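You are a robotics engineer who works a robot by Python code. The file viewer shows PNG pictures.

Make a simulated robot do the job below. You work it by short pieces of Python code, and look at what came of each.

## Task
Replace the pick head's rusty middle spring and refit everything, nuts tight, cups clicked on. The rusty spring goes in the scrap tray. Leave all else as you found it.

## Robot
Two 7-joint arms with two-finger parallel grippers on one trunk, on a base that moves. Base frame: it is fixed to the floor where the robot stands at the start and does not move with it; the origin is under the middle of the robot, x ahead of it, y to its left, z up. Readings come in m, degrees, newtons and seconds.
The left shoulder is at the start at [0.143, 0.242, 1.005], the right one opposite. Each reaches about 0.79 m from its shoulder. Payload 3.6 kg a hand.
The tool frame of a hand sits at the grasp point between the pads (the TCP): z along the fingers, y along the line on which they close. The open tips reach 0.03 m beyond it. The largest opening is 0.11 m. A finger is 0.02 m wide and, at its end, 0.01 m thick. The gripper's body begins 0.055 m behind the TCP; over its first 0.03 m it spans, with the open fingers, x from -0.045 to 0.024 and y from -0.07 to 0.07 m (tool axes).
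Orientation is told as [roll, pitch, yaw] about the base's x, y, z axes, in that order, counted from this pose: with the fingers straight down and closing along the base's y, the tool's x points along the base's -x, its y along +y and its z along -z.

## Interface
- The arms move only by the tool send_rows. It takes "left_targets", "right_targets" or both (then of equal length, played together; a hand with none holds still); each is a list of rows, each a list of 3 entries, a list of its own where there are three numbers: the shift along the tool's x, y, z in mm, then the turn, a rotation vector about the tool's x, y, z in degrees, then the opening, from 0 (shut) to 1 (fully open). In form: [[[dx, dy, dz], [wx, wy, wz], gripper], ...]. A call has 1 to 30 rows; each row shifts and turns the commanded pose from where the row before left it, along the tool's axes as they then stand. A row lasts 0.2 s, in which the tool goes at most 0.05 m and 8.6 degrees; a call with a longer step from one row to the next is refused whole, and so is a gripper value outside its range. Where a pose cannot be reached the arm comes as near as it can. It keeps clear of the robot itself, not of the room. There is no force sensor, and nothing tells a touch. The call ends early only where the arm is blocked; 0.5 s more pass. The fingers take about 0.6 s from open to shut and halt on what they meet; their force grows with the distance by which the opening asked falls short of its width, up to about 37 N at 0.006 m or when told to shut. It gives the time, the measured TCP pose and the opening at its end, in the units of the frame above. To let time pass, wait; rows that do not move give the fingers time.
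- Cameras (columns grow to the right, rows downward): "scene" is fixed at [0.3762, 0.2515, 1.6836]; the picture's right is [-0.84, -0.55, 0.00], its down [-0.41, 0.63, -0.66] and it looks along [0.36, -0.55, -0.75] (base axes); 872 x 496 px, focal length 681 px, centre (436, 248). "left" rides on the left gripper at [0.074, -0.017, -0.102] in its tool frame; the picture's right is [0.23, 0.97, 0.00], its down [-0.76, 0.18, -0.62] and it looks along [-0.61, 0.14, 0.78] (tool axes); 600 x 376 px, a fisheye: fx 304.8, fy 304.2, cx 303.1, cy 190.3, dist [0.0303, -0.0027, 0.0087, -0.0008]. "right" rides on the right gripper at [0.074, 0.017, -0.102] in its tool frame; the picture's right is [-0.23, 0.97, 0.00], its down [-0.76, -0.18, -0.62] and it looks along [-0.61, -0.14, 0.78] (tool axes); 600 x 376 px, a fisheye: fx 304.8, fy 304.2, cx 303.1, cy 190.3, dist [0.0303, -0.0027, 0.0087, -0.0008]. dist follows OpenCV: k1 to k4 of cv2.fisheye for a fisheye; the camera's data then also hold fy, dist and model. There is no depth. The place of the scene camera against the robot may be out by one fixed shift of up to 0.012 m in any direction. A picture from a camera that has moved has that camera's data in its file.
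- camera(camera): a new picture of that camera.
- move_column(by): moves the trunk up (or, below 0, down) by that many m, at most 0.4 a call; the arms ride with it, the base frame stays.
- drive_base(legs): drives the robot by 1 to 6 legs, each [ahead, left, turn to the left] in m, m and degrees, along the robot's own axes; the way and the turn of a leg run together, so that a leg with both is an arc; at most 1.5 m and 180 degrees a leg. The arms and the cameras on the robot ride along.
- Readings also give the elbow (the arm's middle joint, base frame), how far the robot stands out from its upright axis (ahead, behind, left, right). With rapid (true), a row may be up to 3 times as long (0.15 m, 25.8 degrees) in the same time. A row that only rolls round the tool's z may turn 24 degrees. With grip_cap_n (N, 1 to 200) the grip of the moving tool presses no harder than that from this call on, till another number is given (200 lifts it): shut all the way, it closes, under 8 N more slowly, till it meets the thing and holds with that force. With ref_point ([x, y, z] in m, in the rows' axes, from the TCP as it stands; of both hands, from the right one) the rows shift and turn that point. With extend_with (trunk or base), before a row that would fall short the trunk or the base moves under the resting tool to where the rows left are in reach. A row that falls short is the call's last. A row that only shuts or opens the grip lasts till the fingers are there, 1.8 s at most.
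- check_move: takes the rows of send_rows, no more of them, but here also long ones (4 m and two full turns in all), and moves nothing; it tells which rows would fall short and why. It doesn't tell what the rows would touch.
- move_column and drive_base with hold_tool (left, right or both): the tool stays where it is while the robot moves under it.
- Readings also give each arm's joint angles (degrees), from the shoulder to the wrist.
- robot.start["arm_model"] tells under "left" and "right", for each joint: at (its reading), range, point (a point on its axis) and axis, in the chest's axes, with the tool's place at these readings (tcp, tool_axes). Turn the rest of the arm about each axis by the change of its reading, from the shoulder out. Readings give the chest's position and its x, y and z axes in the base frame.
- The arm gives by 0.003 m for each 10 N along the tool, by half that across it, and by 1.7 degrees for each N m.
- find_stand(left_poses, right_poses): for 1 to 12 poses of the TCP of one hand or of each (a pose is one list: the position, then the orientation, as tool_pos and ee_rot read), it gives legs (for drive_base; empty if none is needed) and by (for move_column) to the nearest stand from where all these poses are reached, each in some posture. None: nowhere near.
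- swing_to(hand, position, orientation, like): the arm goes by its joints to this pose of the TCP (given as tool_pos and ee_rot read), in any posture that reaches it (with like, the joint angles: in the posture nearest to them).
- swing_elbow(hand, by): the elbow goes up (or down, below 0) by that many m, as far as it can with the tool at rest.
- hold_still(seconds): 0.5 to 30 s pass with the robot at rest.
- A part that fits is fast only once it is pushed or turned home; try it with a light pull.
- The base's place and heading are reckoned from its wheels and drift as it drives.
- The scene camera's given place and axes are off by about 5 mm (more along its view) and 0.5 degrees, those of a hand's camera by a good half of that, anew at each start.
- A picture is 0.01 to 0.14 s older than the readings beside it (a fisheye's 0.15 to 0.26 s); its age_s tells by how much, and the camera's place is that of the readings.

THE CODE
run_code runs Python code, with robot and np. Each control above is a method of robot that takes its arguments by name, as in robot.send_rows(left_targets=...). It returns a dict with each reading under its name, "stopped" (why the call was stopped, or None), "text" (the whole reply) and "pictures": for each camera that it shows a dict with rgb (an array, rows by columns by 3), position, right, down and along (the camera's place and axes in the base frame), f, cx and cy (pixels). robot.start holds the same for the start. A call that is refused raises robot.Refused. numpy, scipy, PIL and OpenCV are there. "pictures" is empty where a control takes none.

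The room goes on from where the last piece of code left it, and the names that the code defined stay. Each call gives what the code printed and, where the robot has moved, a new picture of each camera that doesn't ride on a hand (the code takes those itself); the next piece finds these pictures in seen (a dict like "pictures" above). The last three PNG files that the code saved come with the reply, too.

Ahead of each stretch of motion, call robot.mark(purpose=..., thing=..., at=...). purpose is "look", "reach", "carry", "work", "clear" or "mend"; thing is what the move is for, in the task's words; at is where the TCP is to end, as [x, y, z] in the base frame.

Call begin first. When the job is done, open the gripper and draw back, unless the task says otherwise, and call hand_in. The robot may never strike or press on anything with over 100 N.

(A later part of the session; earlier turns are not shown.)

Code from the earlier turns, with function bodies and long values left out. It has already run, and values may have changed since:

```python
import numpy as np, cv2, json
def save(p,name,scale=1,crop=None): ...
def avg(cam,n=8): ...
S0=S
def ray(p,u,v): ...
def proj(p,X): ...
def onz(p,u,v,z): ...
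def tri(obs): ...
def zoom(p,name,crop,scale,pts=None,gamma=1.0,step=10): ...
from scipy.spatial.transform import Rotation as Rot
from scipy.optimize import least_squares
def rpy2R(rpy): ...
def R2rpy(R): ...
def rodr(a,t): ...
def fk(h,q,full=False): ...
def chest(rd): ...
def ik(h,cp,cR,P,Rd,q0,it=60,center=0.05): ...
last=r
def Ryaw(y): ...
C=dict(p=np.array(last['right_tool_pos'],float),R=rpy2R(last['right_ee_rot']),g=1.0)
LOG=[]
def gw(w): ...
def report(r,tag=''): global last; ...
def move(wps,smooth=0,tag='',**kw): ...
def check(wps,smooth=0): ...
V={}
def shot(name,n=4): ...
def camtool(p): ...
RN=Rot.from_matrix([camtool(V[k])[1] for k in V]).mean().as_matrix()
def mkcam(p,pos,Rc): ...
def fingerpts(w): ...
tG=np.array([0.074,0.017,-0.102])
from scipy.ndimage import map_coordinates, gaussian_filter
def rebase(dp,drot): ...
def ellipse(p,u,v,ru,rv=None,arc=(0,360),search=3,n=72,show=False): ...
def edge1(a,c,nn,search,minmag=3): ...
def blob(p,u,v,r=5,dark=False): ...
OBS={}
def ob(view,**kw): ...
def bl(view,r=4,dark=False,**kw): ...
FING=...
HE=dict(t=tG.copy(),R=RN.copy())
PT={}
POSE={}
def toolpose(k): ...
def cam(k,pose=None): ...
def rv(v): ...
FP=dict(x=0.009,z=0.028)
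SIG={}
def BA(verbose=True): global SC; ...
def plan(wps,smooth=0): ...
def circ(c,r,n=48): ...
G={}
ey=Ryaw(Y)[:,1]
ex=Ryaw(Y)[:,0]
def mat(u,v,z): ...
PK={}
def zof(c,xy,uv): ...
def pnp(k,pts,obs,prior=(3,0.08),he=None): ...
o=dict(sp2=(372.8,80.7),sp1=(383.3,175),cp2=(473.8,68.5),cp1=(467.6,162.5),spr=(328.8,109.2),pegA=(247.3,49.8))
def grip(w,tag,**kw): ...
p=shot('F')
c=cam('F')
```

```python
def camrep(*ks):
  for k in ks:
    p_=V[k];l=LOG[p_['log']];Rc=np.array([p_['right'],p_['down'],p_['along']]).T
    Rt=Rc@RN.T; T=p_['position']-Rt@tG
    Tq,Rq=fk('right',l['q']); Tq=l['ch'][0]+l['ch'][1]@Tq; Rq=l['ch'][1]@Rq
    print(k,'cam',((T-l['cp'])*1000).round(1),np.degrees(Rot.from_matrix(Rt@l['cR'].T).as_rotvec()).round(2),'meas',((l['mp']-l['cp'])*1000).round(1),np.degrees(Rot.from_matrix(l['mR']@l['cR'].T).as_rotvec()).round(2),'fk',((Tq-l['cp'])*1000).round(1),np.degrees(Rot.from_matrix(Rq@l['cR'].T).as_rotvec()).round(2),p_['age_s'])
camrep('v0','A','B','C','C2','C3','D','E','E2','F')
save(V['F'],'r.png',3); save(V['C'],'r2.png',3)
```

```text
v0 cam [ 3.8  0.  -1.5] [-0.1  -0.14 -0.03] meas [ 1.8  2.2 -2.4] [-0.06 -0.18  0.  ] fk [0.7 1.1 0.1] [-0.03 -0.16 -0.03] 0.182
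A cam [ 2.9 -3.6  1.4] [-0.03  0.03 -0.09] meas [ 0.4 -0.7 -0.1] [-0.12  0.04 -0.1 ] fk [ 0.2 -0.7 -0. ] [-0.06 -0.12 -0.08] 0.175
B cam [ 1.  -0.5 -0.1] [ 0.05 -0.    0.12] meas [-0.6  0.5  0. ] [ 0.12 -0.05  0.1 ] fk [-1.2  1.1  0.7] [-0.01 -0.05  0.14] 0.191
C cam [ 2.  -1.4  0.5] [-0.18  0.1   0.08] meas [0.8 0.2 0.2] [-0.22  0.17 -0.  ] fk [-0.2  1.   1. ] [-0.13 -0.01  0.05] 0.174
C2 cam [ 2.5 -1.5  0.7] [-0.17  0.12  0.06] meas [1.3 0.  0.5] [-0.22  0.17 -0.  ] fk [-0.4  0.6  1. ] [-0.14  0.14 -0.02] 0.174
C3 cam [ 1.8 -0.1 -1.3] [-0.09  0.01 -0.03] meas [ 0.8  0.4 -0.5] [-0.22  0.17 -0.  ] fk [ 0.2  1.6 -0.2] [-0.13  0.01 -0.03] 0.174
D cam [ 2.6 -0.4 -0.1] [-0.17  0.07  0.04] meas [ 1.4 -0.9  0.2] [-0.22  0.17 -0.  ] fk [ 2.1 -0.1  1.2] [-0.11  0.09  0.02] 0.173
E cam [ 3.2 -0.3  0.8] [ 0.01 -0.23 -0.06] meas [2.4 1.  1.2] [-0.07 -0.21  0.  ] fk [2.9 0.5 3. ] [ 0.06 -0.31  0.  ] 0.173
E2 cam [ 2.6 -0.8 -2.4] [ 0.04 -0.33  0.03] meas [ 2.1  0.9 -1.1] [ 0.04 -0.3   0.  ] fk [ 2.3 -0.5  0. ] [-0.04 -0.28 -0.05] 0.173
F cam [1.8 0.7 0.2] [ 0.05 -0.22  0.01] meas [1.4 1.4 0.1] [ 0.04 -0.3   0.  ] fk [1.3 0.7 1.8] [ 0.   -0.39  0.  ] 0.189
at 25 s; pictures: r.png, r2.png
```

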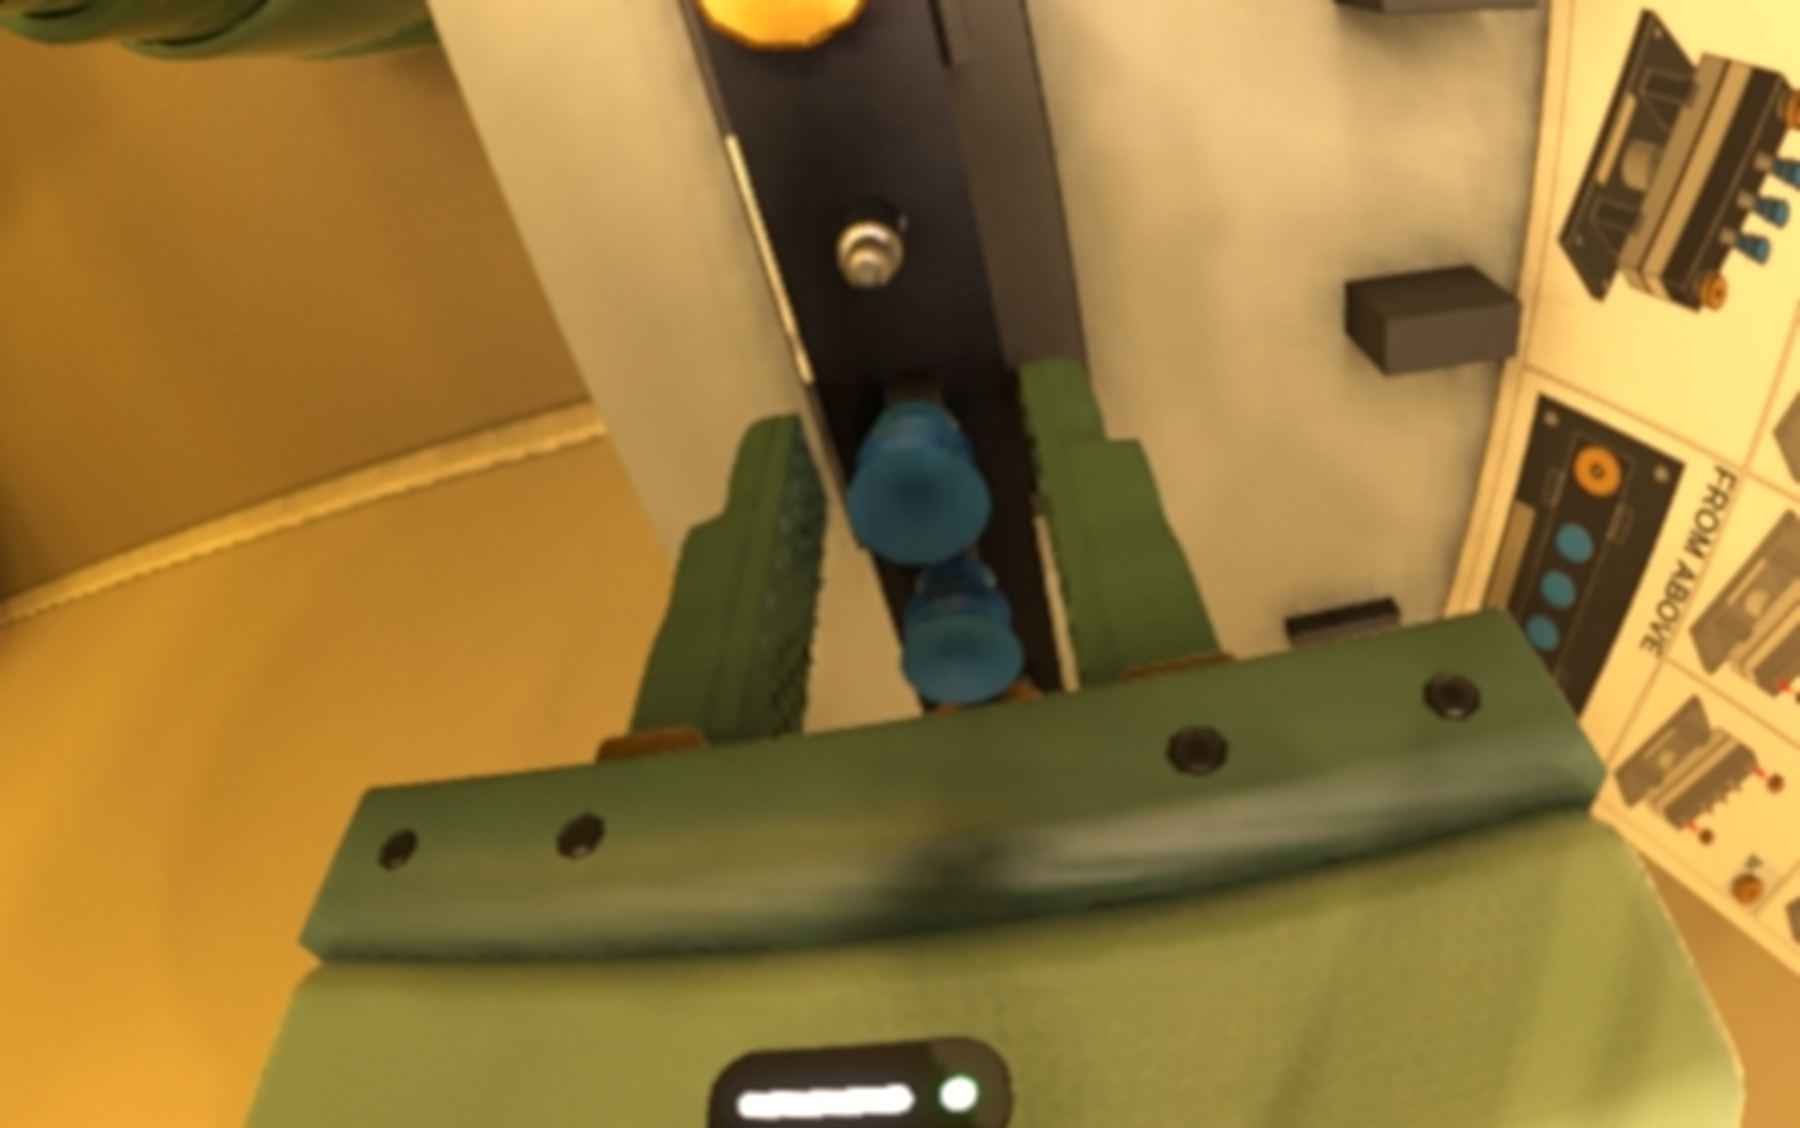

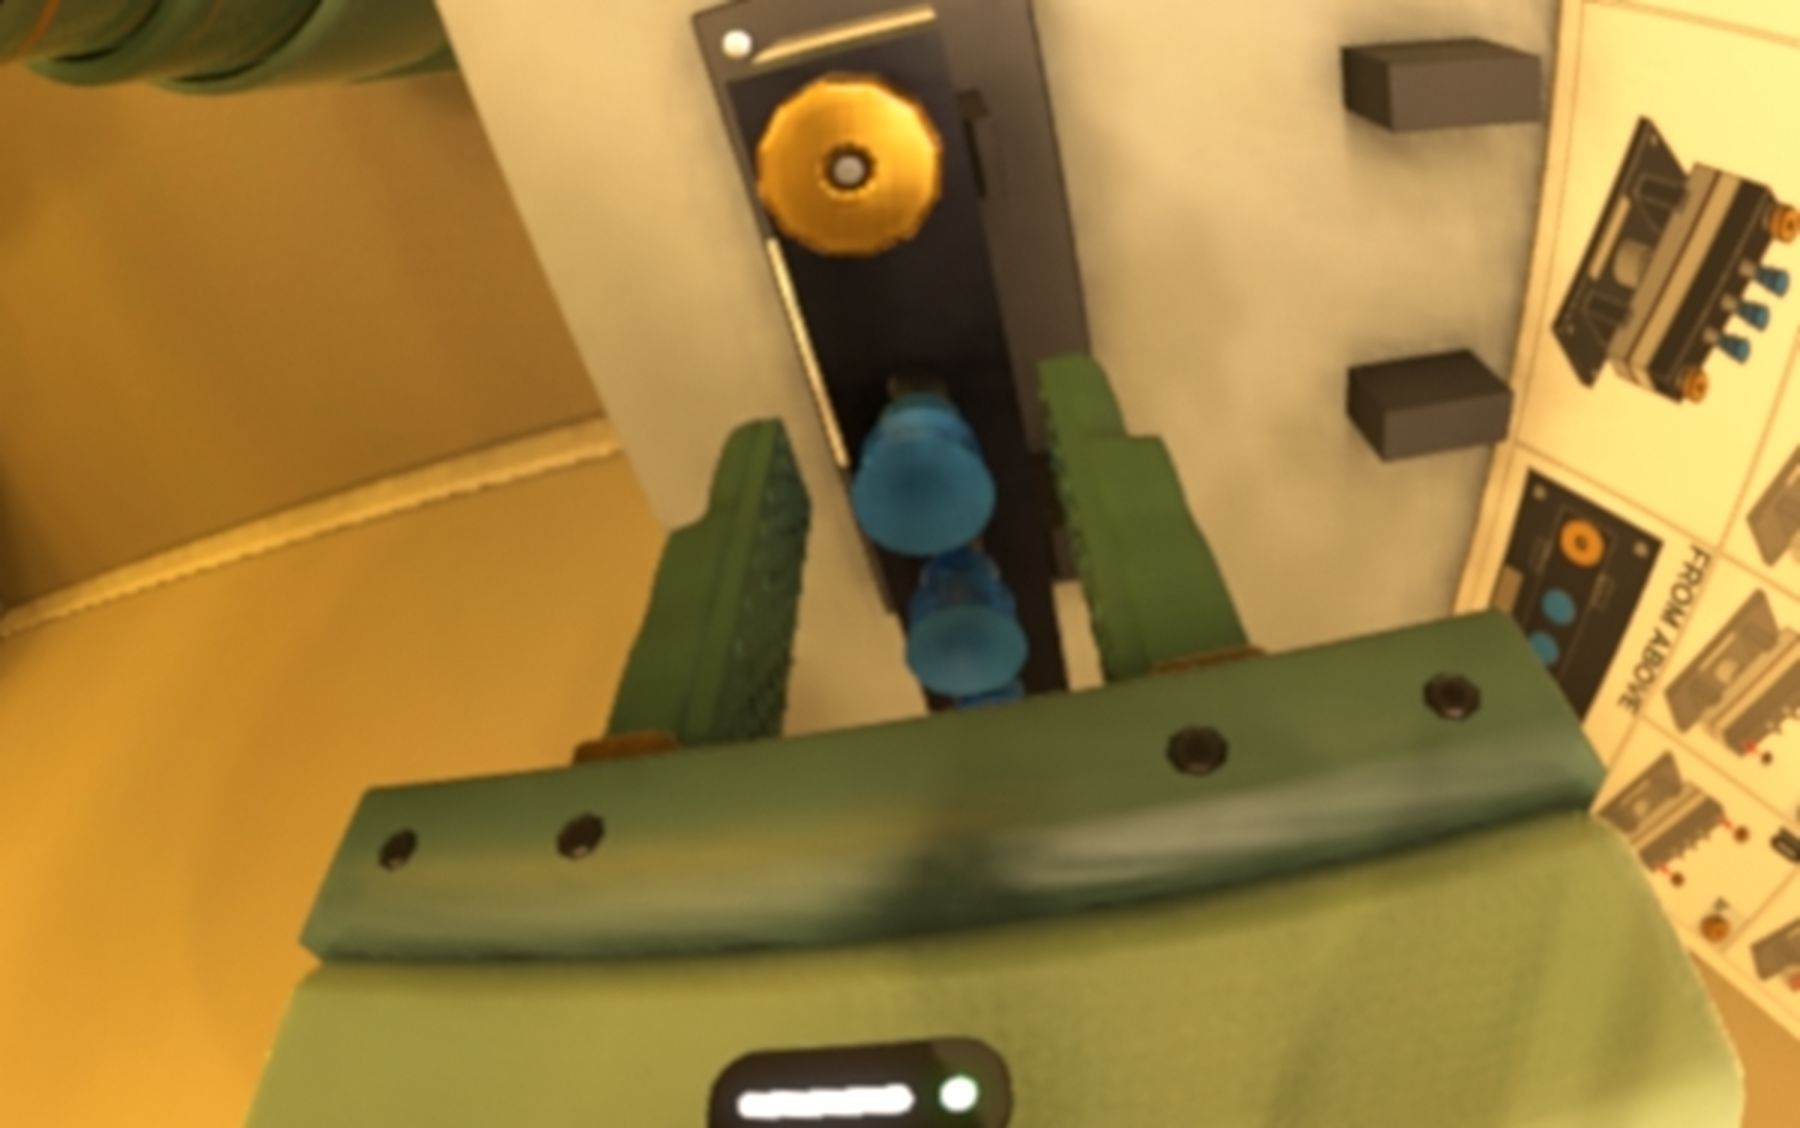

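```python
def fused(k):
    p_=V[k];l=LOG[p_['log']];Rc=np.array([p_['right'],p_['down'],p_['along']]).T
    Rt=Rot.from_matrix(Rc@RN.T).as_matrix(); T=p_['position']-Rt@tG-np.array([1.0,-1.0,-0.2])/1000
    Rm=Rot.from_matrix([Rt,l['mR']]).mean(weights=[2,1]).as_matrix()
    return (T+l['mp'])/2,Rm
def toolpose(k): return POSE[k] if k in POSE else fused(k)
def fitc(k,c0,r,arcs=((0,360),),free='xy',search=3,c=None,n=90,it=3,minmag=3,ret=False):
    """fit a level circle; angles count from the tool's +x (toward the camera) to its +y"""
    T,Rt=toolpose(k); c=c or cam(k); a=gaussian_filter(V[k]['rgb'].astype(float),(0.6,0.6,0))
    e1=Rt[:,0].copy();e1[2]=0;e1/=np.linalg.norm(e1);e2=np.cross(e1,[0,0,1.])
    if e2@Rt[:,1]<0:e2=-e2
    t=np.radians(np.concatenate([np.arange(a0,a1,360/n) for a0,a1 in arcs])); U=np.cos(t)[:,None]*e1+np.sin(t)[:,None]*e2; Tn=-np.sin(t)[:,None]*e1+np.cos(t)[:,None]*e2
    x=np.r_[np.array(c0,float),r]*1000; idx=['xyzr'.index(f) for f in free]
    for i in range(it):
        X=(x[:3]+x[3]*U)/1000; uv=proj(c,X); tg=proj(c,X+1e-4*Tn)-uv; nn=np.stack([tg[:,1],-tg[:,0]],1); nn/=np.linalg.norm(nn,axis=1)[:,None]
        E=[edge1(a,uv[j],nn[j],search if i<it-1 else min(search,2),minmag) for j in range(len(t))]; ok=np.array([e is not None for e in E]); P_=np.array([e[0] for e in E if e is not None])
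        def f(y):
            z=x.copy();z[idx]=y; return ((proj(c,(z[:3]+z[3]*U[ok])/1000)-P_)*nn[ok]).sum(1)
        s=least_squares(f,x[idx],loss='cauchy',f_scale=0.4); x[idx]=s.x
    X=x[:3]/1000; tl=Rt.T@(X-T)*1000
    print(f"  {k} circle W={np.round(x[:3],1)} r={x[3]:.2f} tool={np.round(tl,2)} n={ok.sum()}/{len(t)} mad={np.median(np.abs(s.fun)):.2f}")
    return dict(X=X,r=x[3]/1000,tool=tl,uv=proj(c,circ(X,x[3]/1000)),pts=P_)
cupz=1.0097
for k,n in (('C','cupL'),('F','cupM')):
    f=fitc(k,np.r_[PT[n][:2],cupz],0.011,((80,280),),'xyr',search=5)
f=fitc('E2',np.r_[PK['cupL'][:2],cupz-1.0225+0.901],0.011,((80,280),),'xyr',search=5)
f=fitc('D',toolpose('D')[0]+[0,0,cupz-1.0225],0.011,((130,230),),'xy',search=5)
f=fitc('C2',toolpose('C2')[0]+[0,0,cupz-1.0225],0.011,((130,230),),'xy',search=5)
d=grip(0.010,'cupM grip'); shot('F2')
G['cupM']=G['cupM']+ey*(d@ey)
robot.mark(purpose='work',thing='middle cup',at=list(G['cupM']+[0,0,0.022]))
r=move([dict(p=G['cupM']+[0,0,0.003],n=1),dict(p=G['cupM']+[0,0,0.022],v=4),dict(n=1)],0,'cupM pull')
p=shot('F3'); zoom(p,'r.png',(220,0,400,240),5,gamma=0.6)
```

```text
C circle W=[ 679.2 -166.3 1009.7] r=11.36 tool=[-0.92 -0.07 12.78] n=48/50 mad=0.11
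  F circle W=[ 684.9 -200.6 1009.7] r=11.36 tool=[-2.5  -1.06 12.75] n=49/50 mad=0.16
  E2 circle W=[613.1  25.2 888.2] r=10.97 tool=[-0.33  0.22  9.35] n=50/50 mad=0.08
  D circle W=[611.9  23.1 909.3] r=11.00 tool=[-1.4  -0.05 12.8 ] n=25/25 mad=0.13
  C2 circle W=[ 680.6 -167.5 1010.4] r=11.00 tool=[-1.69 -0.33 12.81] n=24/25 mad=0.08
[10] cupM grip t=25.6 cmd=[ 684.5 -199.5 1022.2] meas-cmd=[ 1.9  1.3 -0.1] drot=[ 0.04 -0.3   0.  ] w=0.0192 q=[  99   90 -103  121 -125   99  -75] stop=None
   shift in tool axes mm [-0.16  0.48  0.2 ] cam [-0.16  0.48  0.2 ]
[11] cupM pull t=27.3 cmd=[ 685.  -199.5 1044.2] meas-cmd=[ 1.3  1.2 -0.7] drot=[ 0.02 -0.2   0.  ] w=0.0192 q=[ 101   90 -101  122 -125  104  -77] stop=None
at 27 s; pictures: scene, r.png
```

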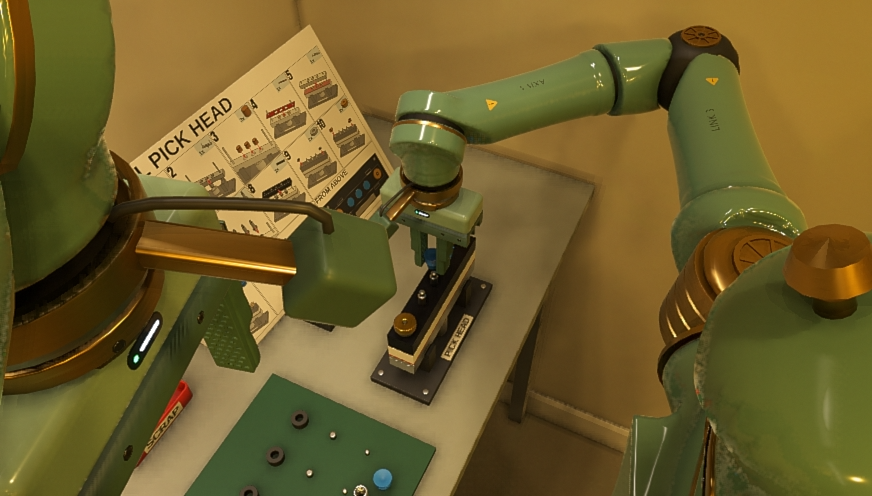

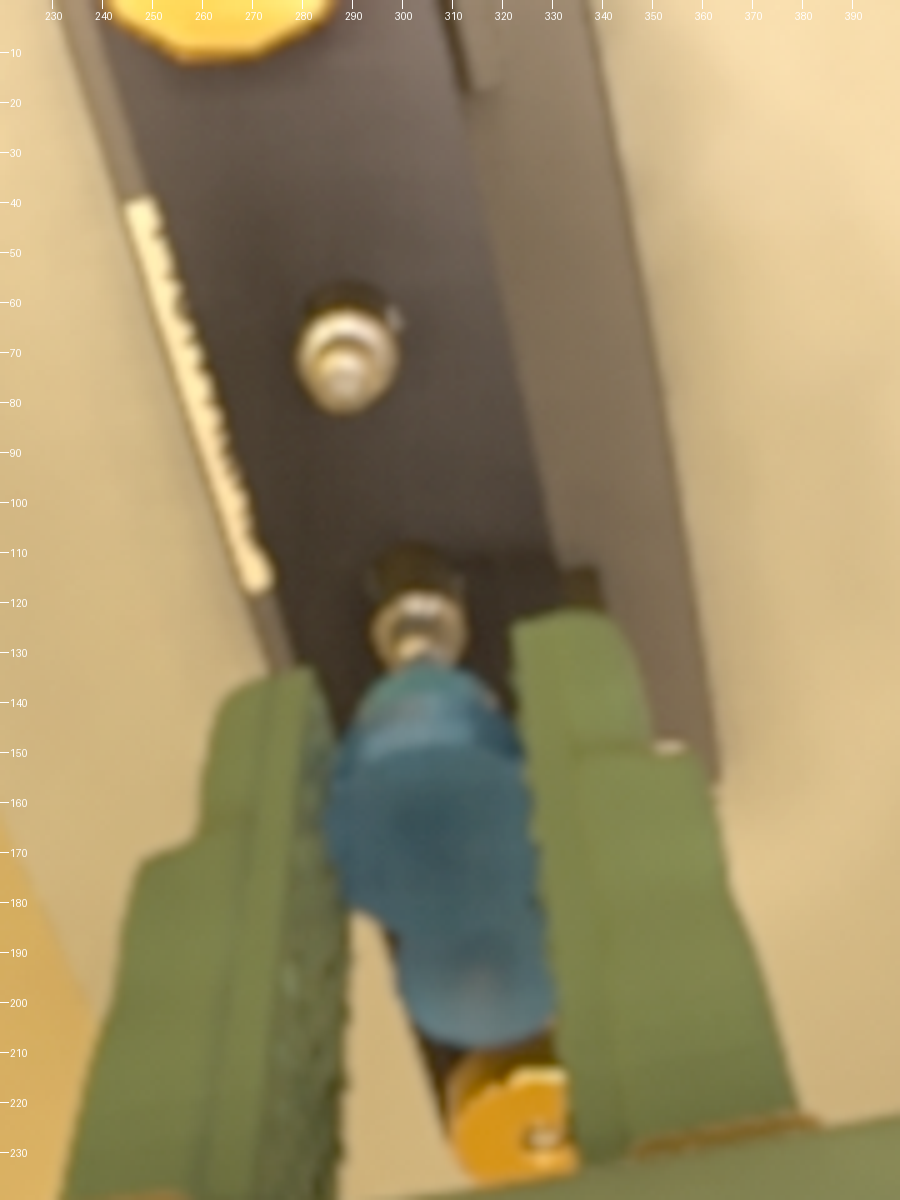

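```python
def to_mat(dst,tag,zc=1.062):
    return move([dict(p=np.r_[C['p'][:2],zc],v=18),dict(p=np.r_[0.655,-0.075,zc]),dict(p=dst+[0.005,-0.005,0.09]),dict(p=dst+[0,0,0.03],v=30),dict(p=dst+[0,0,0.004],v=13),dict(p=dst,n=1),dict(n=1)],2,tag)
def to_head(dst,tag,zc=1.07,hover=0.0,w=None):
    e={} if w is None else dict(w=w)
    return move([dict(d=[0,0,0.035],v=18),dict(p=np.r_[C['p'][0]+0.015,C['p'][1]-0.01,1.02]),dict(p=np.r_[0.665,-0.095,zc],**e),dict(p=np.r_[dst[:2],zc],v=34),dict(p=dst+[0,0,hover],v=14),dict(n=1)],2,tag)
PK['cupM']=mat(34,43,0.9000)
robot.mark(purpose='carry',thing='middle cup',at=list(PK['cupM']))
to_mat(PK['cupM'],'cupM down'); shot('G')
robot.mark(purpose='clear',thing='middle cup',at=list(PK['cupM']+[0,0,0.035]))
grip(0.036,'release cupM'); p=shot('G2'); zoom(p,'e2.png',(230,20,400,200),5,gamma=0.7)
G['cupR']=np.r_[PT['cupR'][:2],1.0222]-0.0015*ex
robot.mark(purpose='reach',thing='right cup',at=list(G['cupR']))
to_head(G['cupR'],'cupR pre')
p=shot('H'); f=fitc('H',np.r_[PT['cupR'][:2],cupz],0.0113,((80,280),),'xyr',search=5)
zoom(p,'r.png',(220,0,400,240),5,f['uv'],gamma=0.6); camrep('G','G2','H')
```

```text
[12] cupM down t=30.7 cmd=[614.5  -3.9 900. ] meas-cmd=[ 3.6 -0.6 -0.4] drot=[ 0.04 -0.3   0.  ] w=0.0192 q=[  81   53 -109  123 -139   83  -25] stop=None
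[13] release cupM t=31.3 cmd=[614.5  -3.9 900. ] meas-cmd=[ 3.8 -1.8 -1.4] drot=[ 0.02 -0.2   0.  ] w=0.0362 q=[  81   53 -109  123 -139   83  -25] stop=None
   shift in tool axes mm [-1.22  0.05  1.  ] cam [ 0.3   1.65 -0.5 ]
[14] cupR pre t=35.7 cmd=[ 688.5 -235.2 1022.2] meas-cmd=[ 0.7 -0.7 -1.4] drot=[ 0.02 -0.2   0.  ] w=0.0362 q=[ 101   94 -104  118 -125   99  -82] stop=None
  H circle W=[ 688.9 -233.7 1009.7] r=10.85 tool=[ 1.32 -0.55 10.97] n=48/50 mad=0.12
G cam [ 4.1 -1.7 -2. ] [ 0.05 -0.24 -0.05] meas [ 3.6 -0.6 -0.4] [ 0.04 -0.3   0.  ] fk [ 4.2 -0.8  0.9] [ 0.09 -0.29  0.08] 0.172
G2 cam [ 5.6 -1.1 -1.6] [ 0.11 -0.18  0.  ] meas [ 3.8 -1.8 -1.4] [ 0.02 -0.2   0.  ] fk [ 4.4 -1.2  0. ] [ 0.1  -0.24  0.04] 0.171
H cam [ 2.3  0.2 -1.9] [ 0.09 -0.28 -0.02] meas [ 0.7 -0.7 -1.4] [ 0.02 -0.2   0.  ] fk [ 1.7 -0.   0.8] [ 0.01 -0.28 -0.02] 0.171
at 36 s; pictures: scene, e2.png, r.png
```

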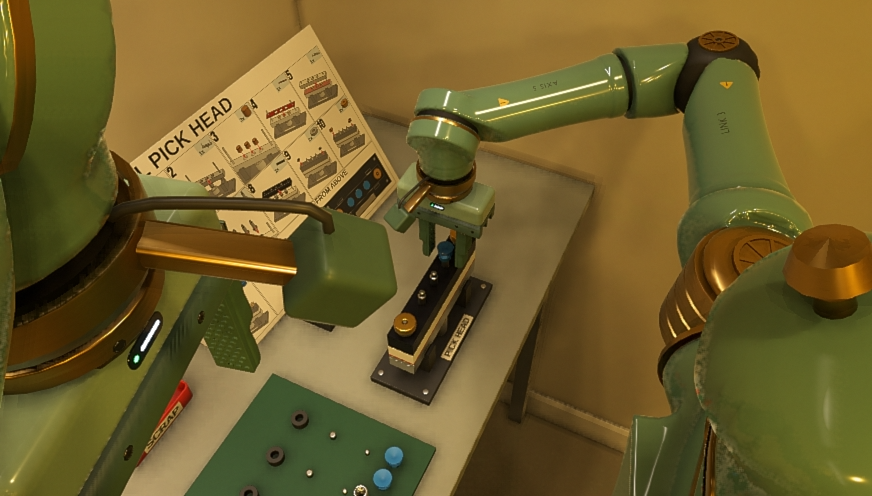

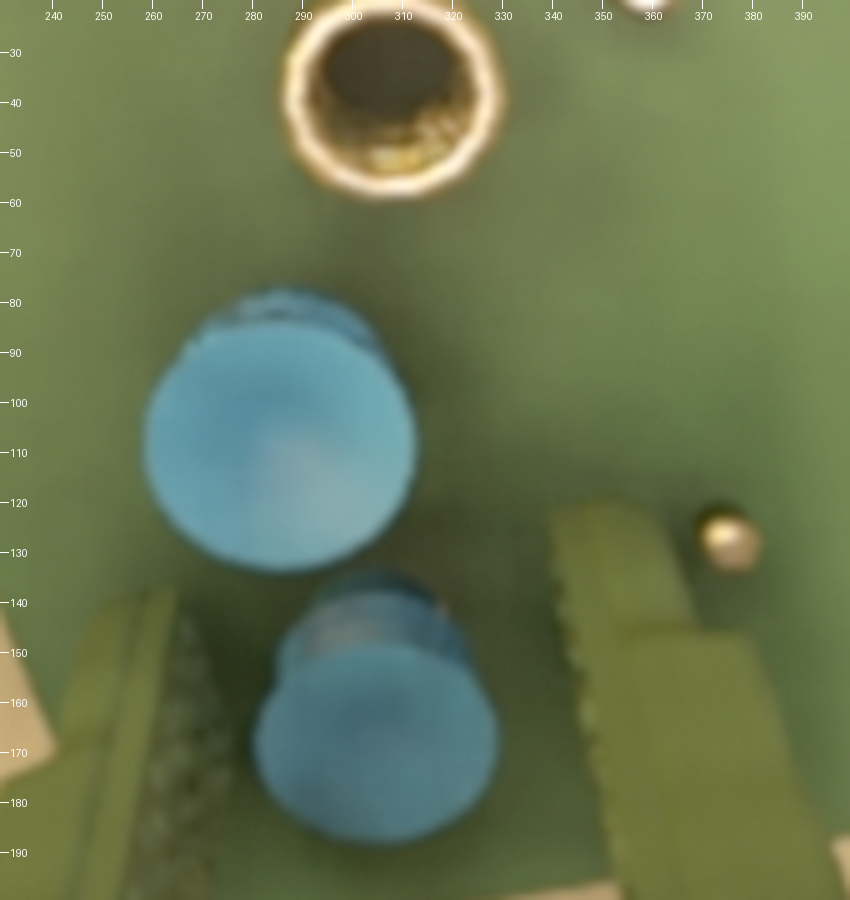

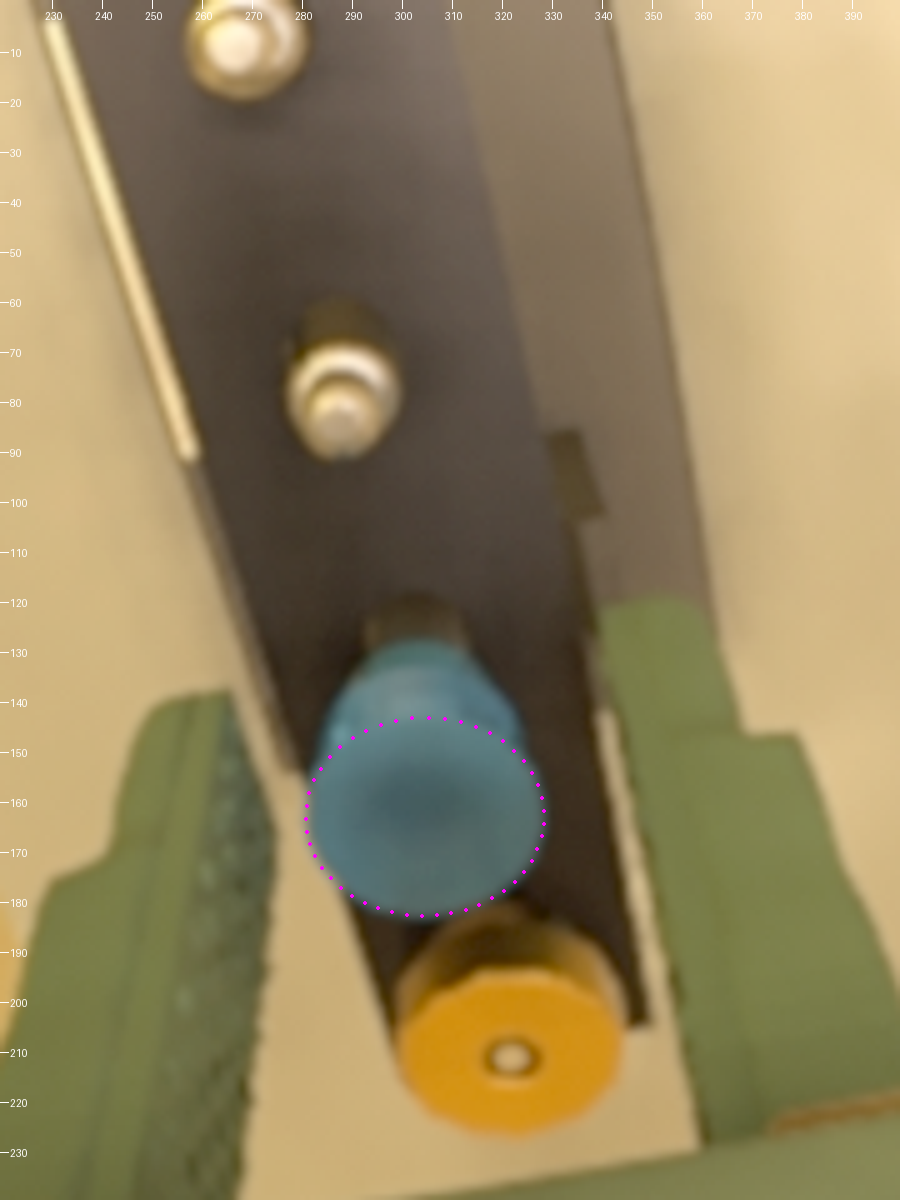

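```python
d=grip(0.010,'cupR grip'); shot('H2')
robot.mark(purpose='work',thing='right cup',at=list(G['cupR']+[0,0,0.022]))
r=move([dict(p=G['cupR']+[0,0,0.003],n=1),dict(p=G['cupR']+[0,0,0.022],v=4),dict(n=2)],0,'cupR pull')
p=shot('H3'); zoom(p,'r.png',(220,0,400,240),5,gamma=0.6)
f=fitc('H3',toolpose('H3')[0]+[0,0,-0.012],0.011,((130,230),),'xy',search=5)
```

```text
[15] cupR grip t=36.3 cmd=[ 688.5 -235.2 1022.2] meas-cmd=[ 1.1 -0.7 -1. ] drot=[ 0.02 -0.2   0.  ] w=0.0194 q=[ 101   94 -104  118 -125   99  -82] stop=None
   shift in tool axes mm [-0.05  0.4  -0.4 ] cam [-0.16  0.48 -0.4 ]
[16] cupR pull t=38.0 cmd=[ 688.5 -235.2 1044.2] meas-cmd=[ 2.9  1.6 -1.8] drot=[ 0.04 -0.3   0.  ] w=0.0194 q=[ 102   94 -101  118 -125  104  -85] stop=None
  H3 circle W=[ 690.4 -233.9 1031.2] r=11.00 tool=[ 0.36 -0.48 12.  ] n=24/25 mad=0.13
at 38 s; pictures: scene, r.png
```

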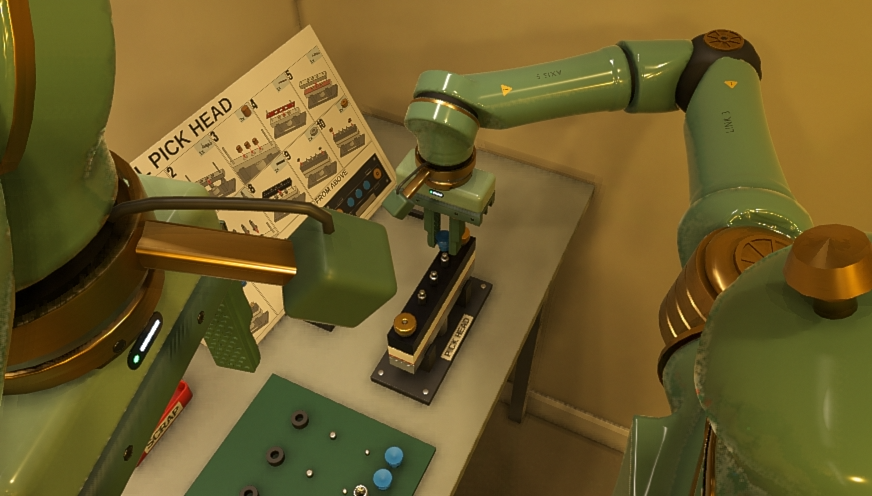

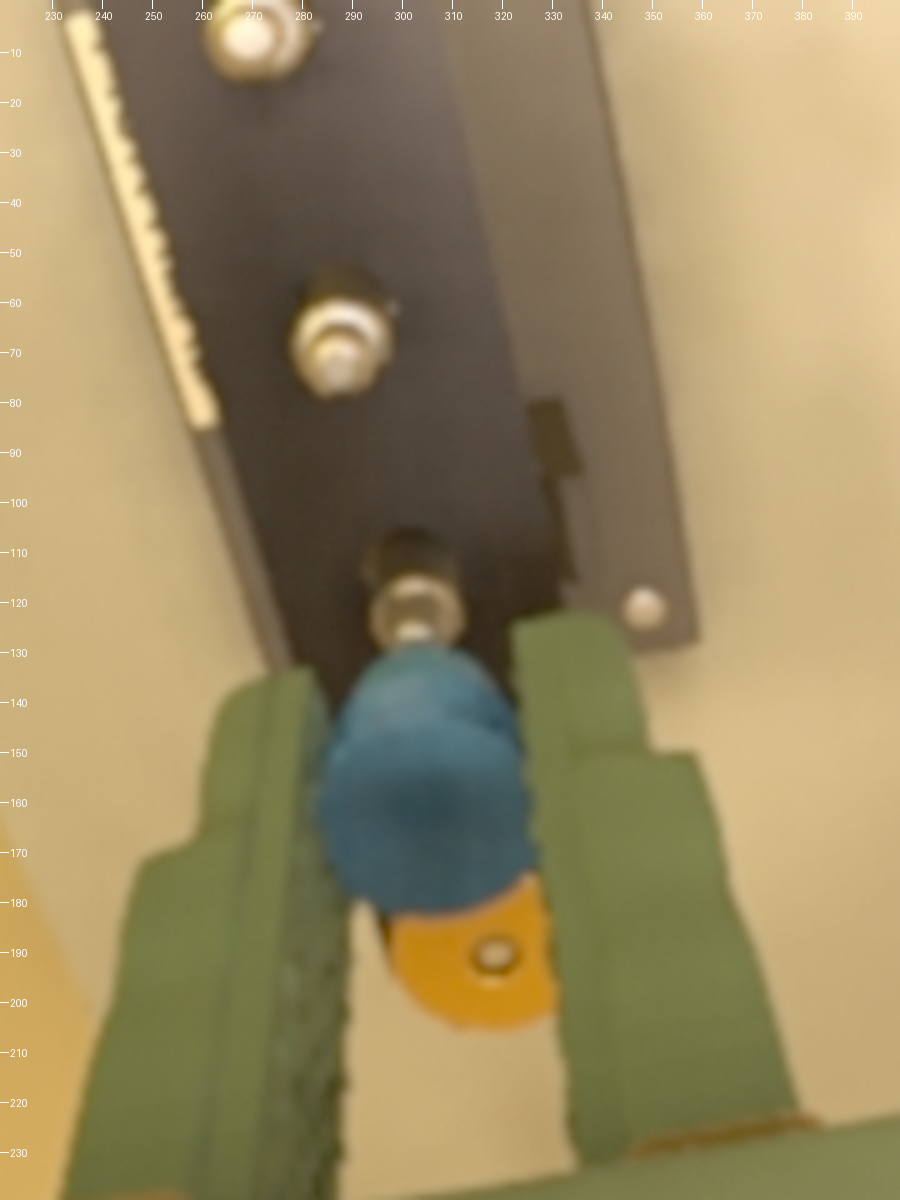

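```python
PK['cupR']=mat(34,14,0.9005)
robot.mark(purpose='carry',thing='right cup',at=list(PK['cupR']))
to_mat(PK['cupR'],'cupR down'); shot('I')
robot.mark(purpose='clear',thing='right cup',at=list(PK['cupR']+[0,0,0.035]))
grip(0.038,'release cupR'); p=shot('I2'); zoom(p,'e2.png',(230,0,400,200),4,gamma=0.7)
G['nutL']=np.r_[PT['nutL'][:2],1.0115]+np.array([-0.001,0,0])
robot.mark(purpose='reach',thing='left nut',at=list(G['nutL']))
wp=[dict(d=[0,0,0.04],v=20),dict(p=np.r_[C['p'][0]+0.012,C['p'][1]-0.008,1.03],roll=40,n=5),dict(p=G['nutL']+[0,0,0.052],roll=56,n=7),dict(p=G['nutL']+[0,0,0.03],roll=32,n=4),dict(n=1)]
check(wp,2)
r=move(wp,2,'nutL hover'); print(r['text'])
p=shot('J'); c=cam('J'); camrep('I','I2','J')
zoom(p,'r.png',(100,0,500,250),4,proj(c,np.vstack([circ(PT['nutL'],.013)]+[PT[k] for k in ('nutL','covNL','covFL','s1','s2','lab1','lab2','lab3','lab4','mat2','sp1','spr')])),gamma=0.7)
```

```text
[17] cupR down t=41.8 cmd=[618.  -32.7 900.5] meas-cmd=[ 1.5  0.7 -0.9] drot=[ 0.02 -0.2   0.  ] w=0.0194 q=[  82   58 -111  124 -139   81  -27] stop=None
[18] release cupR t=42.3 cmd=[618.  -32.7 900.5] meas-cmd=[ 1.9  0.8 -0.4] drot=[ 0.02 -0.2   0.  ] w=0.0382 q=[  82   58 -111  124 -139   81  -27] stop=None
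   shift in tool axes mm [ 0.05  0.41 -0.5 ] cam [-0.05  0.4  -0.5 ]
21 every row is in reach
[19] nutL hover t=46.6 cmd=[ 672.5 -118.2 1041.5] meas-cmd=[ 1.  -0.3  0.7] drot=[-0.27 -0.07 -0.1 ] w=0.0382 q=[  87   78  -87  126 -128  106   66] stop=None
time_s: 46.6
left_tool_pos: [0.5327, 0.2221, 1.4303]
left_ee_rot: [-0.1, 0.0, 20.6]
left_gripper_width: 0.11
left_joint angles: [149.5, 9.6, -96.1, 73.8, -89.7, 136.2, -161.6]
left_elbow: [0.3468, 0.4136, 1.5159]
right_tool_pos: [0.6735, -0.1185, 1.0422]
right_ee_rot: [0.2, 0.2, 149.0]
right_gripper_width: 0.0382
right_joint angles: [87.3, 78.0, -87.3, 125.9, -127.7, 105.6, 65.9]
right_elbow: [0.5418, -0.3718, 1.2478]
right joints allow a turn about the tool's z of: [110.0, -240.0]
trunk travel left (down, up): [-0.374, 0.389]
robot x, y, heading: [0.2174, 0.0802, 20.4]
stands out: [0.417, 0.303, 0.331, 0.607]
chest position: [0.246, 0.0935, 1.2618]
chest axes: [[0.9334, 0.3476, -0.0887], [-0.349, 0.9371, 0.0002], [0.0832, 0.0308, 0.9961]]
I cam [ 2.4 -0.9 -2.3] [ 0.13 -0.25  0.13] meas [ 1.5  0.7 -0.9] [ 0.02 -0.2   0.  ] fk [ 0.9 -0.2 -0.6] [ 0.06 -0.31 -0.04] 0.187
I2 cam [ 2.8 -0.9 -1.8] [ 0.14 -0.22  0.14] meas [ 1.9  0.8 -0.4] [ 0.02 -0.2   0.  ] fk [ 0.9 -0.1 -0.2] [ 0.06 -0.25  0.06] 0.17
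J cam [ 0.8 -0.6  0.1] [-0.31 -0.05  0.07] meas [ 1.  -0.3  0.7] [-0.27 -0.07 -0.1 ] fk [ 0.2 -0.3  0.2] [-0.26 -0.06  0.02] 0.169
at 47 s; pictures: scene, e2.png, r.png
```

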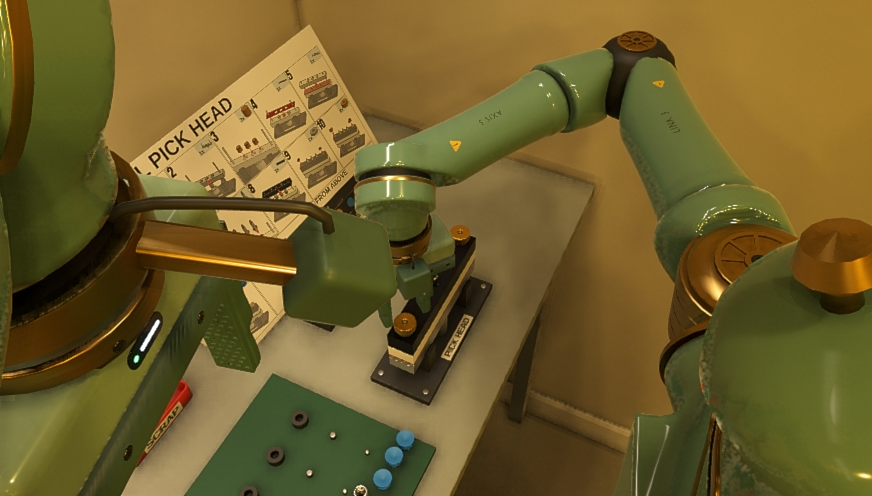

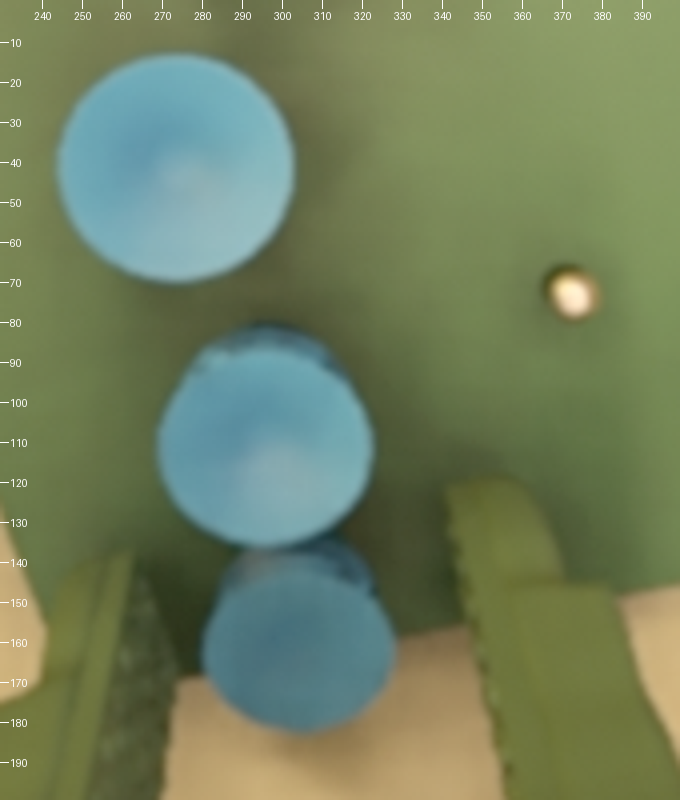

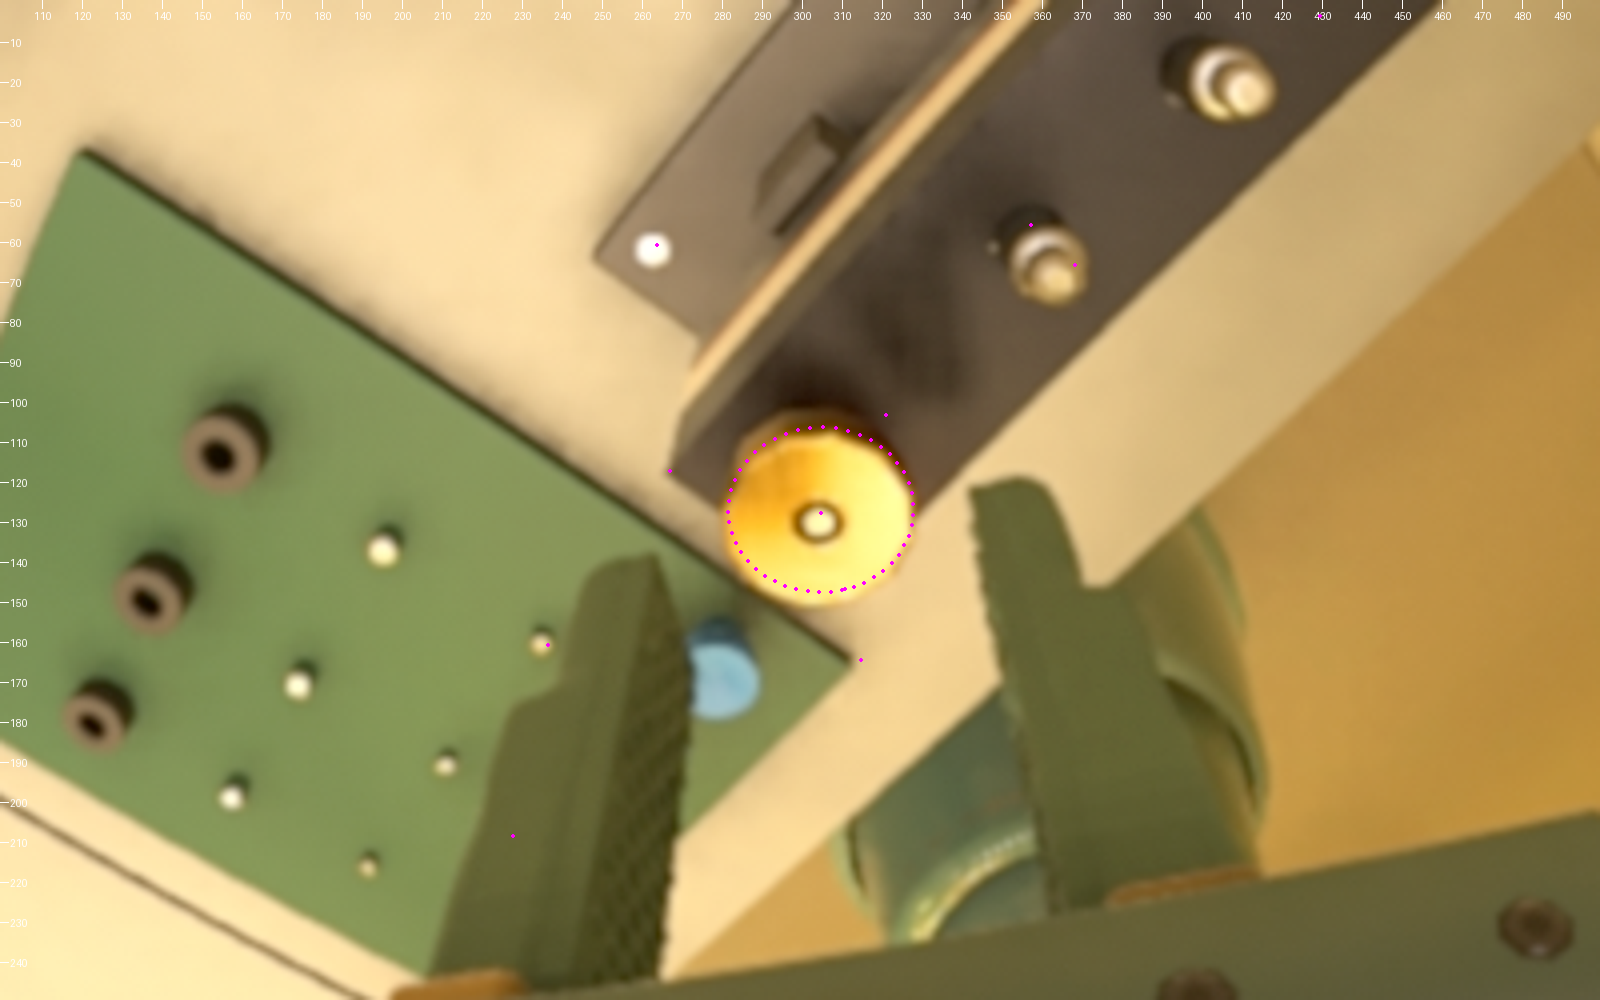

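```python
ob('J',nutL=(304,129.6),s1=(262.7,61.7),covFL=(266.3,117.5),mat1=(119,38),mat2=(313,166),r1=(154.5,112.7),r2=(136.3,149.5),r3=(123,180.3),tipL=(363.3,69),tipM=(411.5,22.3))
bl('J',sp1=(234.7,160.5),sp2=(210.7,190.7),sp3=(191.3,216),cp1=(195.3,137.2),cp2=(174,170.7),cp3=(157.3,198.7))
ob('E',**o); ob('H',tipM=(287.3,84),nutR=(321.7,211),cupR=(304.5,162.7)); ob('H3',tipL=(268.7,6.3),tipM=(287.3,72),nutR=(318.3,190.5)); ob('F',tipL=(288.7,90),cupM=(306,168),cupR=(320.3,219.5))
for k in ('E',): POSE.pop(k,None)
SCALE=dict(w=0.4)
def BA(verbose=True,show=None):
    views=[k for k in OBS if k!='S']; cnt={}
    for k in OBS:
        for n in OBS[k]: cnt[n]=cnt.get(n,0)+1
    names=[n for n in cnt if cnt[n]>=2]
    for n in names:
        if n not in PT: PT[n]=tri([((SC if k=='S' else cam(k)),*OBS[k][n]) for k in OBS if n in OBS[k]])[0]
    fv=list(FING); nv=len(views); F={k:fused(k) for k in views}
    x0=np.r_[(HE['t']-tG)*1000,np.zeros(11),np.zeros(6*nv),np.zeros(len(fv)),np.concatenate([PT[n] for n in names])*1000]
    RS=np.array([S0['right'],S0['down'],S0['along']]).T; RS=Rot.from_matrix(RS).as_matrix()
    def unpack(x):
        t=tG+x[:3]/1000;Rc=RN@rv(np.radians(x[3:6]))
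        sc=mkcam(S0,S0['position']+x[6:9]/1000,rv(np.radians(x[9:12]))@RS)
        poses={}
        for i,k in enumerate(views):
            d=x[14+6*i:20+6*i];poses[k]=(F[k][0]+d[:3]/1000,rv(np.radians(d[3:]))@F[k][1])
        o=14+6*nv
        return t,Rc,sc,poses,x[o:o+len(fv)],dict(zip(names,x[o+len(fv):].reshape(-1,3)/1000))
    def res(x,detail=False):
        t,Rc,sc,poses,dw,pts=unpack(x); r=[x[:3]/2.0,x[3:6]/0.3,x[6:9]/10,x[9:12]/0.7,[x[12]/1.0,x[13]/1.0]];det={}
        for i,k in enumerate(views):
            d=x[14+6*i:20+6*i];s=SIG.get(k,0.6)
            r+=[d[:3]/s,d[3:]/(0.13*s),(poses[k][0]-LOG[V[k]['log']]['cp']-[0.001,0,0])*1000/(2.5*s)]
        for k in OBS:
            c=sc if k=='S' else mkcam(V[k],poses[k][0]+poses[k][1]@t,poses[k][1]@Rc)
            ns=[n for n in OBS[k] if n in pts]
            if not ns: continue
            e=proj(c,np.array([pts[n] for n in ns]))-np.array([OBS[k][n] for n in ns]); r.append(e.ravel()/0.35); det[k]=dict(zip(ns,e))
        for j,k in enumerate(fv):
            c=mkcam(V[k],t,Rc);w=V[k]['w']+dw[j]/1000
            e=proj(c,np.array([[sx*(0.009+x[12]/1000),sy*w/2,0.029+x[13]/1000] for sy,sx in FING[k]]))-np.array(list(FING[k].values())); r+=[e.ravel()/1.0,[dw[j]/2]]; det['f'+k]=dict(zip(FING[k],e))
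        return det if detail else np.concatenate(r)
    s=least_squares(res,x0,loss='soft_l1',f_scale=2.0,max_nfev=25); t,Rc,sc,poses,dw,pts=unpack(s.x)
    global SC; SC=sc; HE.update(t=t,R=Rc); POSE.update(poses); PT.update(pts); FP.update(x=0.009+s.x[12]/1000,z=0.029+s.x[13]/1000)
    sd=np.sqrt(np.diag(np.linalg.inv(s.jac.T@s.jac)))
    print('HE',s.x[:6].round(2),'sd',sd[:6].round(2),'finger',FP)
    det=res(s.x,True)
    for i,k in enumerate(views):
        d=det.get(k,{}); print(k,np.round(s.x[14+6*i:20+6*i],2),'vs cmd',((poses[k][0]-LOG[V[k]['log']]['cp'])*1000).round(1),{n:e.round(1).tolist() for n,e in d.items() if e@e>0.8})
    for i,n in enumerate(names):
        if verbose and (show is None or n in show): print(n,np.round(pts[n]*1000,1),np.round(sd[-3*len(names):].reshape(-1,3)[i],1))
import time; t0=time.time(); BA(); print(time.time()-t0)
f=fitc('J',PT['nutL'],0.013,((80,280),),'xyr',search=4)
```

```text
HE [ 2.51 -1.14 -3.16  0.07  0.21 -0.08] sd [0.48 0.29 1.17 0.09 0.09 0.1 ] finger {'x': np.float64(0.009676015839051175), 'z': np.float64(0.029683274203427288)}
A [ 0.1   0.83 -0.74 -0.02 -0.01 -0.1 ] vs cmd [ 1.3 -0.8  0. ] {}
B [ 0.82 -0.41  0.33 -0.06 -0.03 -0.01] vs cmd [0.5 0.1 0.4] {}
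v0 [-1.19 -1.39  2.24  0.08  0.14 -0.19] vs cmd [1.1 0.2 0.4] {}
C [-0.52 -0.01 -0.03  0.    0.01  0.02] vs cmd [ 0.4 -0.1  0.4] {}
D [ 0.34  0.09 -0.12 -0.   -0.01 -0.03] vs cmd [ 1.8 -0.   0.1] {}
J [ 0.42 -0.52  0.04 -0.01 -0.02  0.22] vs cmd [ 0.8 -0.5  0.5] {}
E [-0.37 -0.19  0.14  0.    0.    0.03] vs cmd [1.9 0.6 1.2] {}
H [ 0.1  -0.19  0.52  0.    0.   -0.01] vs cmd [ 1.1  0.1 -1. ] {}
H3 [-0.23  0.28 -0.13  0.03  0.    0.  ] vs cmd [ 2.1  1.3 -1.2] {}
F [-0.67  0.06 -0.43  0.01  0.   -0.  ] vs cmd [ 0.4  1.6 -0.2] {}
nutL [ 674.  -118.1  994.2] [0.3 0.4 1.2]
cupL [ 680.1 -165.7 1010.6] [0.3 0.5 1.3]
cupM [ 684.6 -199.8 1009.9] [0.3 0.5 1.3]
cupR [ 689.  -233.7 1009.8] [0.3 0.6 1.3]
s2 [ 638.2 -106.5  872.1] [0.4 0.4 1.6]
s3 [ 662.9 -300.9  871.1] [0.6 1.2 2.3]
lab1 [ 636.3 -164.3  870.7] [0.4 0.5 1.7]
lab2 [ 650.7 -162.6  871. ] [0.6 0.7 2.2]
lab3 [ 661.9 -243.9  869.6] [0.9 1.3 3.1]
lab4 [ 646.8 -245.5  870.4] [0.5 0.9 2.1]
covNL [ 654.6 -105.4  975.9] [0.3 0.4 1.3]
covFL [ 689.2 -100.7  975.3] [0.3 0.4 1.3]
covNR [ 679.9 -298.9  973.4] [0.5 1.1 1.7]
mat1 [831.  -19.6 865.7] [0.7 0.6 1.6]
mat4 [806.4 177.2 866.1] [1.8 1.9 3.2]
sp1 [653.7   3.4 871.7] [0.4 0.4 1.3]
cp1 [703.2   9.6 874.1] [0.4 0.5 1.3]
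cp2 [696.4  63.9 874.2] [0.5 0.5 1.3]
cp3 [690.  118.8 873.8] [0.6 0.9 1.7]
r1 [753.3  14.9 878.2] [0.5 0.6 1.5]
r2 [747.2  70.1 877.4] [0.6 0.7 1.5]
r3 [740.2 125.8 875.8] [0.7 1.  1.7]
nutR [ 694.7 -280.6  991.8] [0.4 1.  1.6]
s1 [705.3 -97.7 871.8] [0.4 0.4 1.5]
mat2 [585.8 -49.9 864.7] [0.4 0.5 1.4]
sp2 [646.8  57.7 871.6] [0.4 0.5 1.4]
spr [624.8  52.3 888.5] [0.4 0.6 1.6]
sp3 [640.6 112.6 871.6] [0.7 1.  1.8]
pegA [593.7  79.  878.3] [0.5 0.6 2. ]
tipL [ 680.6 -164.9  999.2] [0.3 0.3 1.5]
tipM [ 685.5 -197.4 1004.2] [0.4 0.5 1.9]
7.7845234870910645
  J circle W=[ 673.6 -117.4  994.2] r=12.94 tool=[-0.61 -1.43 47.82] n=50/50 mad=0.24
at 47 s; pictures: none, as the robot has not moved
```

```python
def phase(k,X,r=0.013,arcs=((0,360),)):
    f=fitc(k,X,r,arcs,'xyr',search=3,n=180); c=cam(k)
    P_=np.array([onz(c,u,v,X[2]) for u,v in f['pts']])-f['X']; a=np.arctan2(P_[:,1],P_[:,0]); rr=np.hypot(P_[:,0],P_[:,1])*1000
    m=np.abs(rr-np.median(rr))<0.6
    Am=np.stack([np.ones(m.sum())]+[g(n*a[m]) for n in (1,2,12) for g in (np.cos,np.sin)],1); co=np.linalg.lstsq(Am,rr[m],rcond=None)[0]
    ph=np.degrees(np.arctan2(co[-1],co[-2]))/12
    print('   vertex at',round(ph%30,1),'flat normal at',round((ph+15)%30,1),'amp',np.hypot(co[-1],co[-2]).round(3)); return (ph+15)%30
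for k in ('B','C','J'): fl=phase(k,PT['nutL']-[0,0,.001])
phase('H',PT['nutR']-[0,0,.001],arcs=((80,280),))
zoom(V['J'],'r.png',(265,85,345,165),12,gamma=0.8)
zoom(V['H'],'r2.png',(280,165,360,235),12,gamma=0.6)
```

```text
B circle W=[ 673.8 -118.3  993.2] r=13.27 tool=[47.89  3.55 92.25] n=180/180 mad=0.21
   vertex at 8.5 flat normal at 23.5 amp 0.149
  C circle W=[ 673.6 -118.8  993.2] r=13.24 tool=[47.34 -0.24 29.56] n=175/180 mad=0.40
   vertex at 8.5 flat normal at 23.5 amp 0.188
  J circle W=[ 673.4 -117.4  993.2] r=13.33 tool=[-0.76 -1.28 48.82] n=180/180 mad=0.32
   vertex at 5.7 flat normal at 20.7 amp 0.127
  H circle W=[ 694.7 -281.2  990.8] r=13.69 tool=[-46.29  -0.78  30.37] n=99/100 mad=0.15
   vertex at 6.7 flat normal at 21.7 amp 0.116
at 47 s; pictures: r.png, r2.png
```

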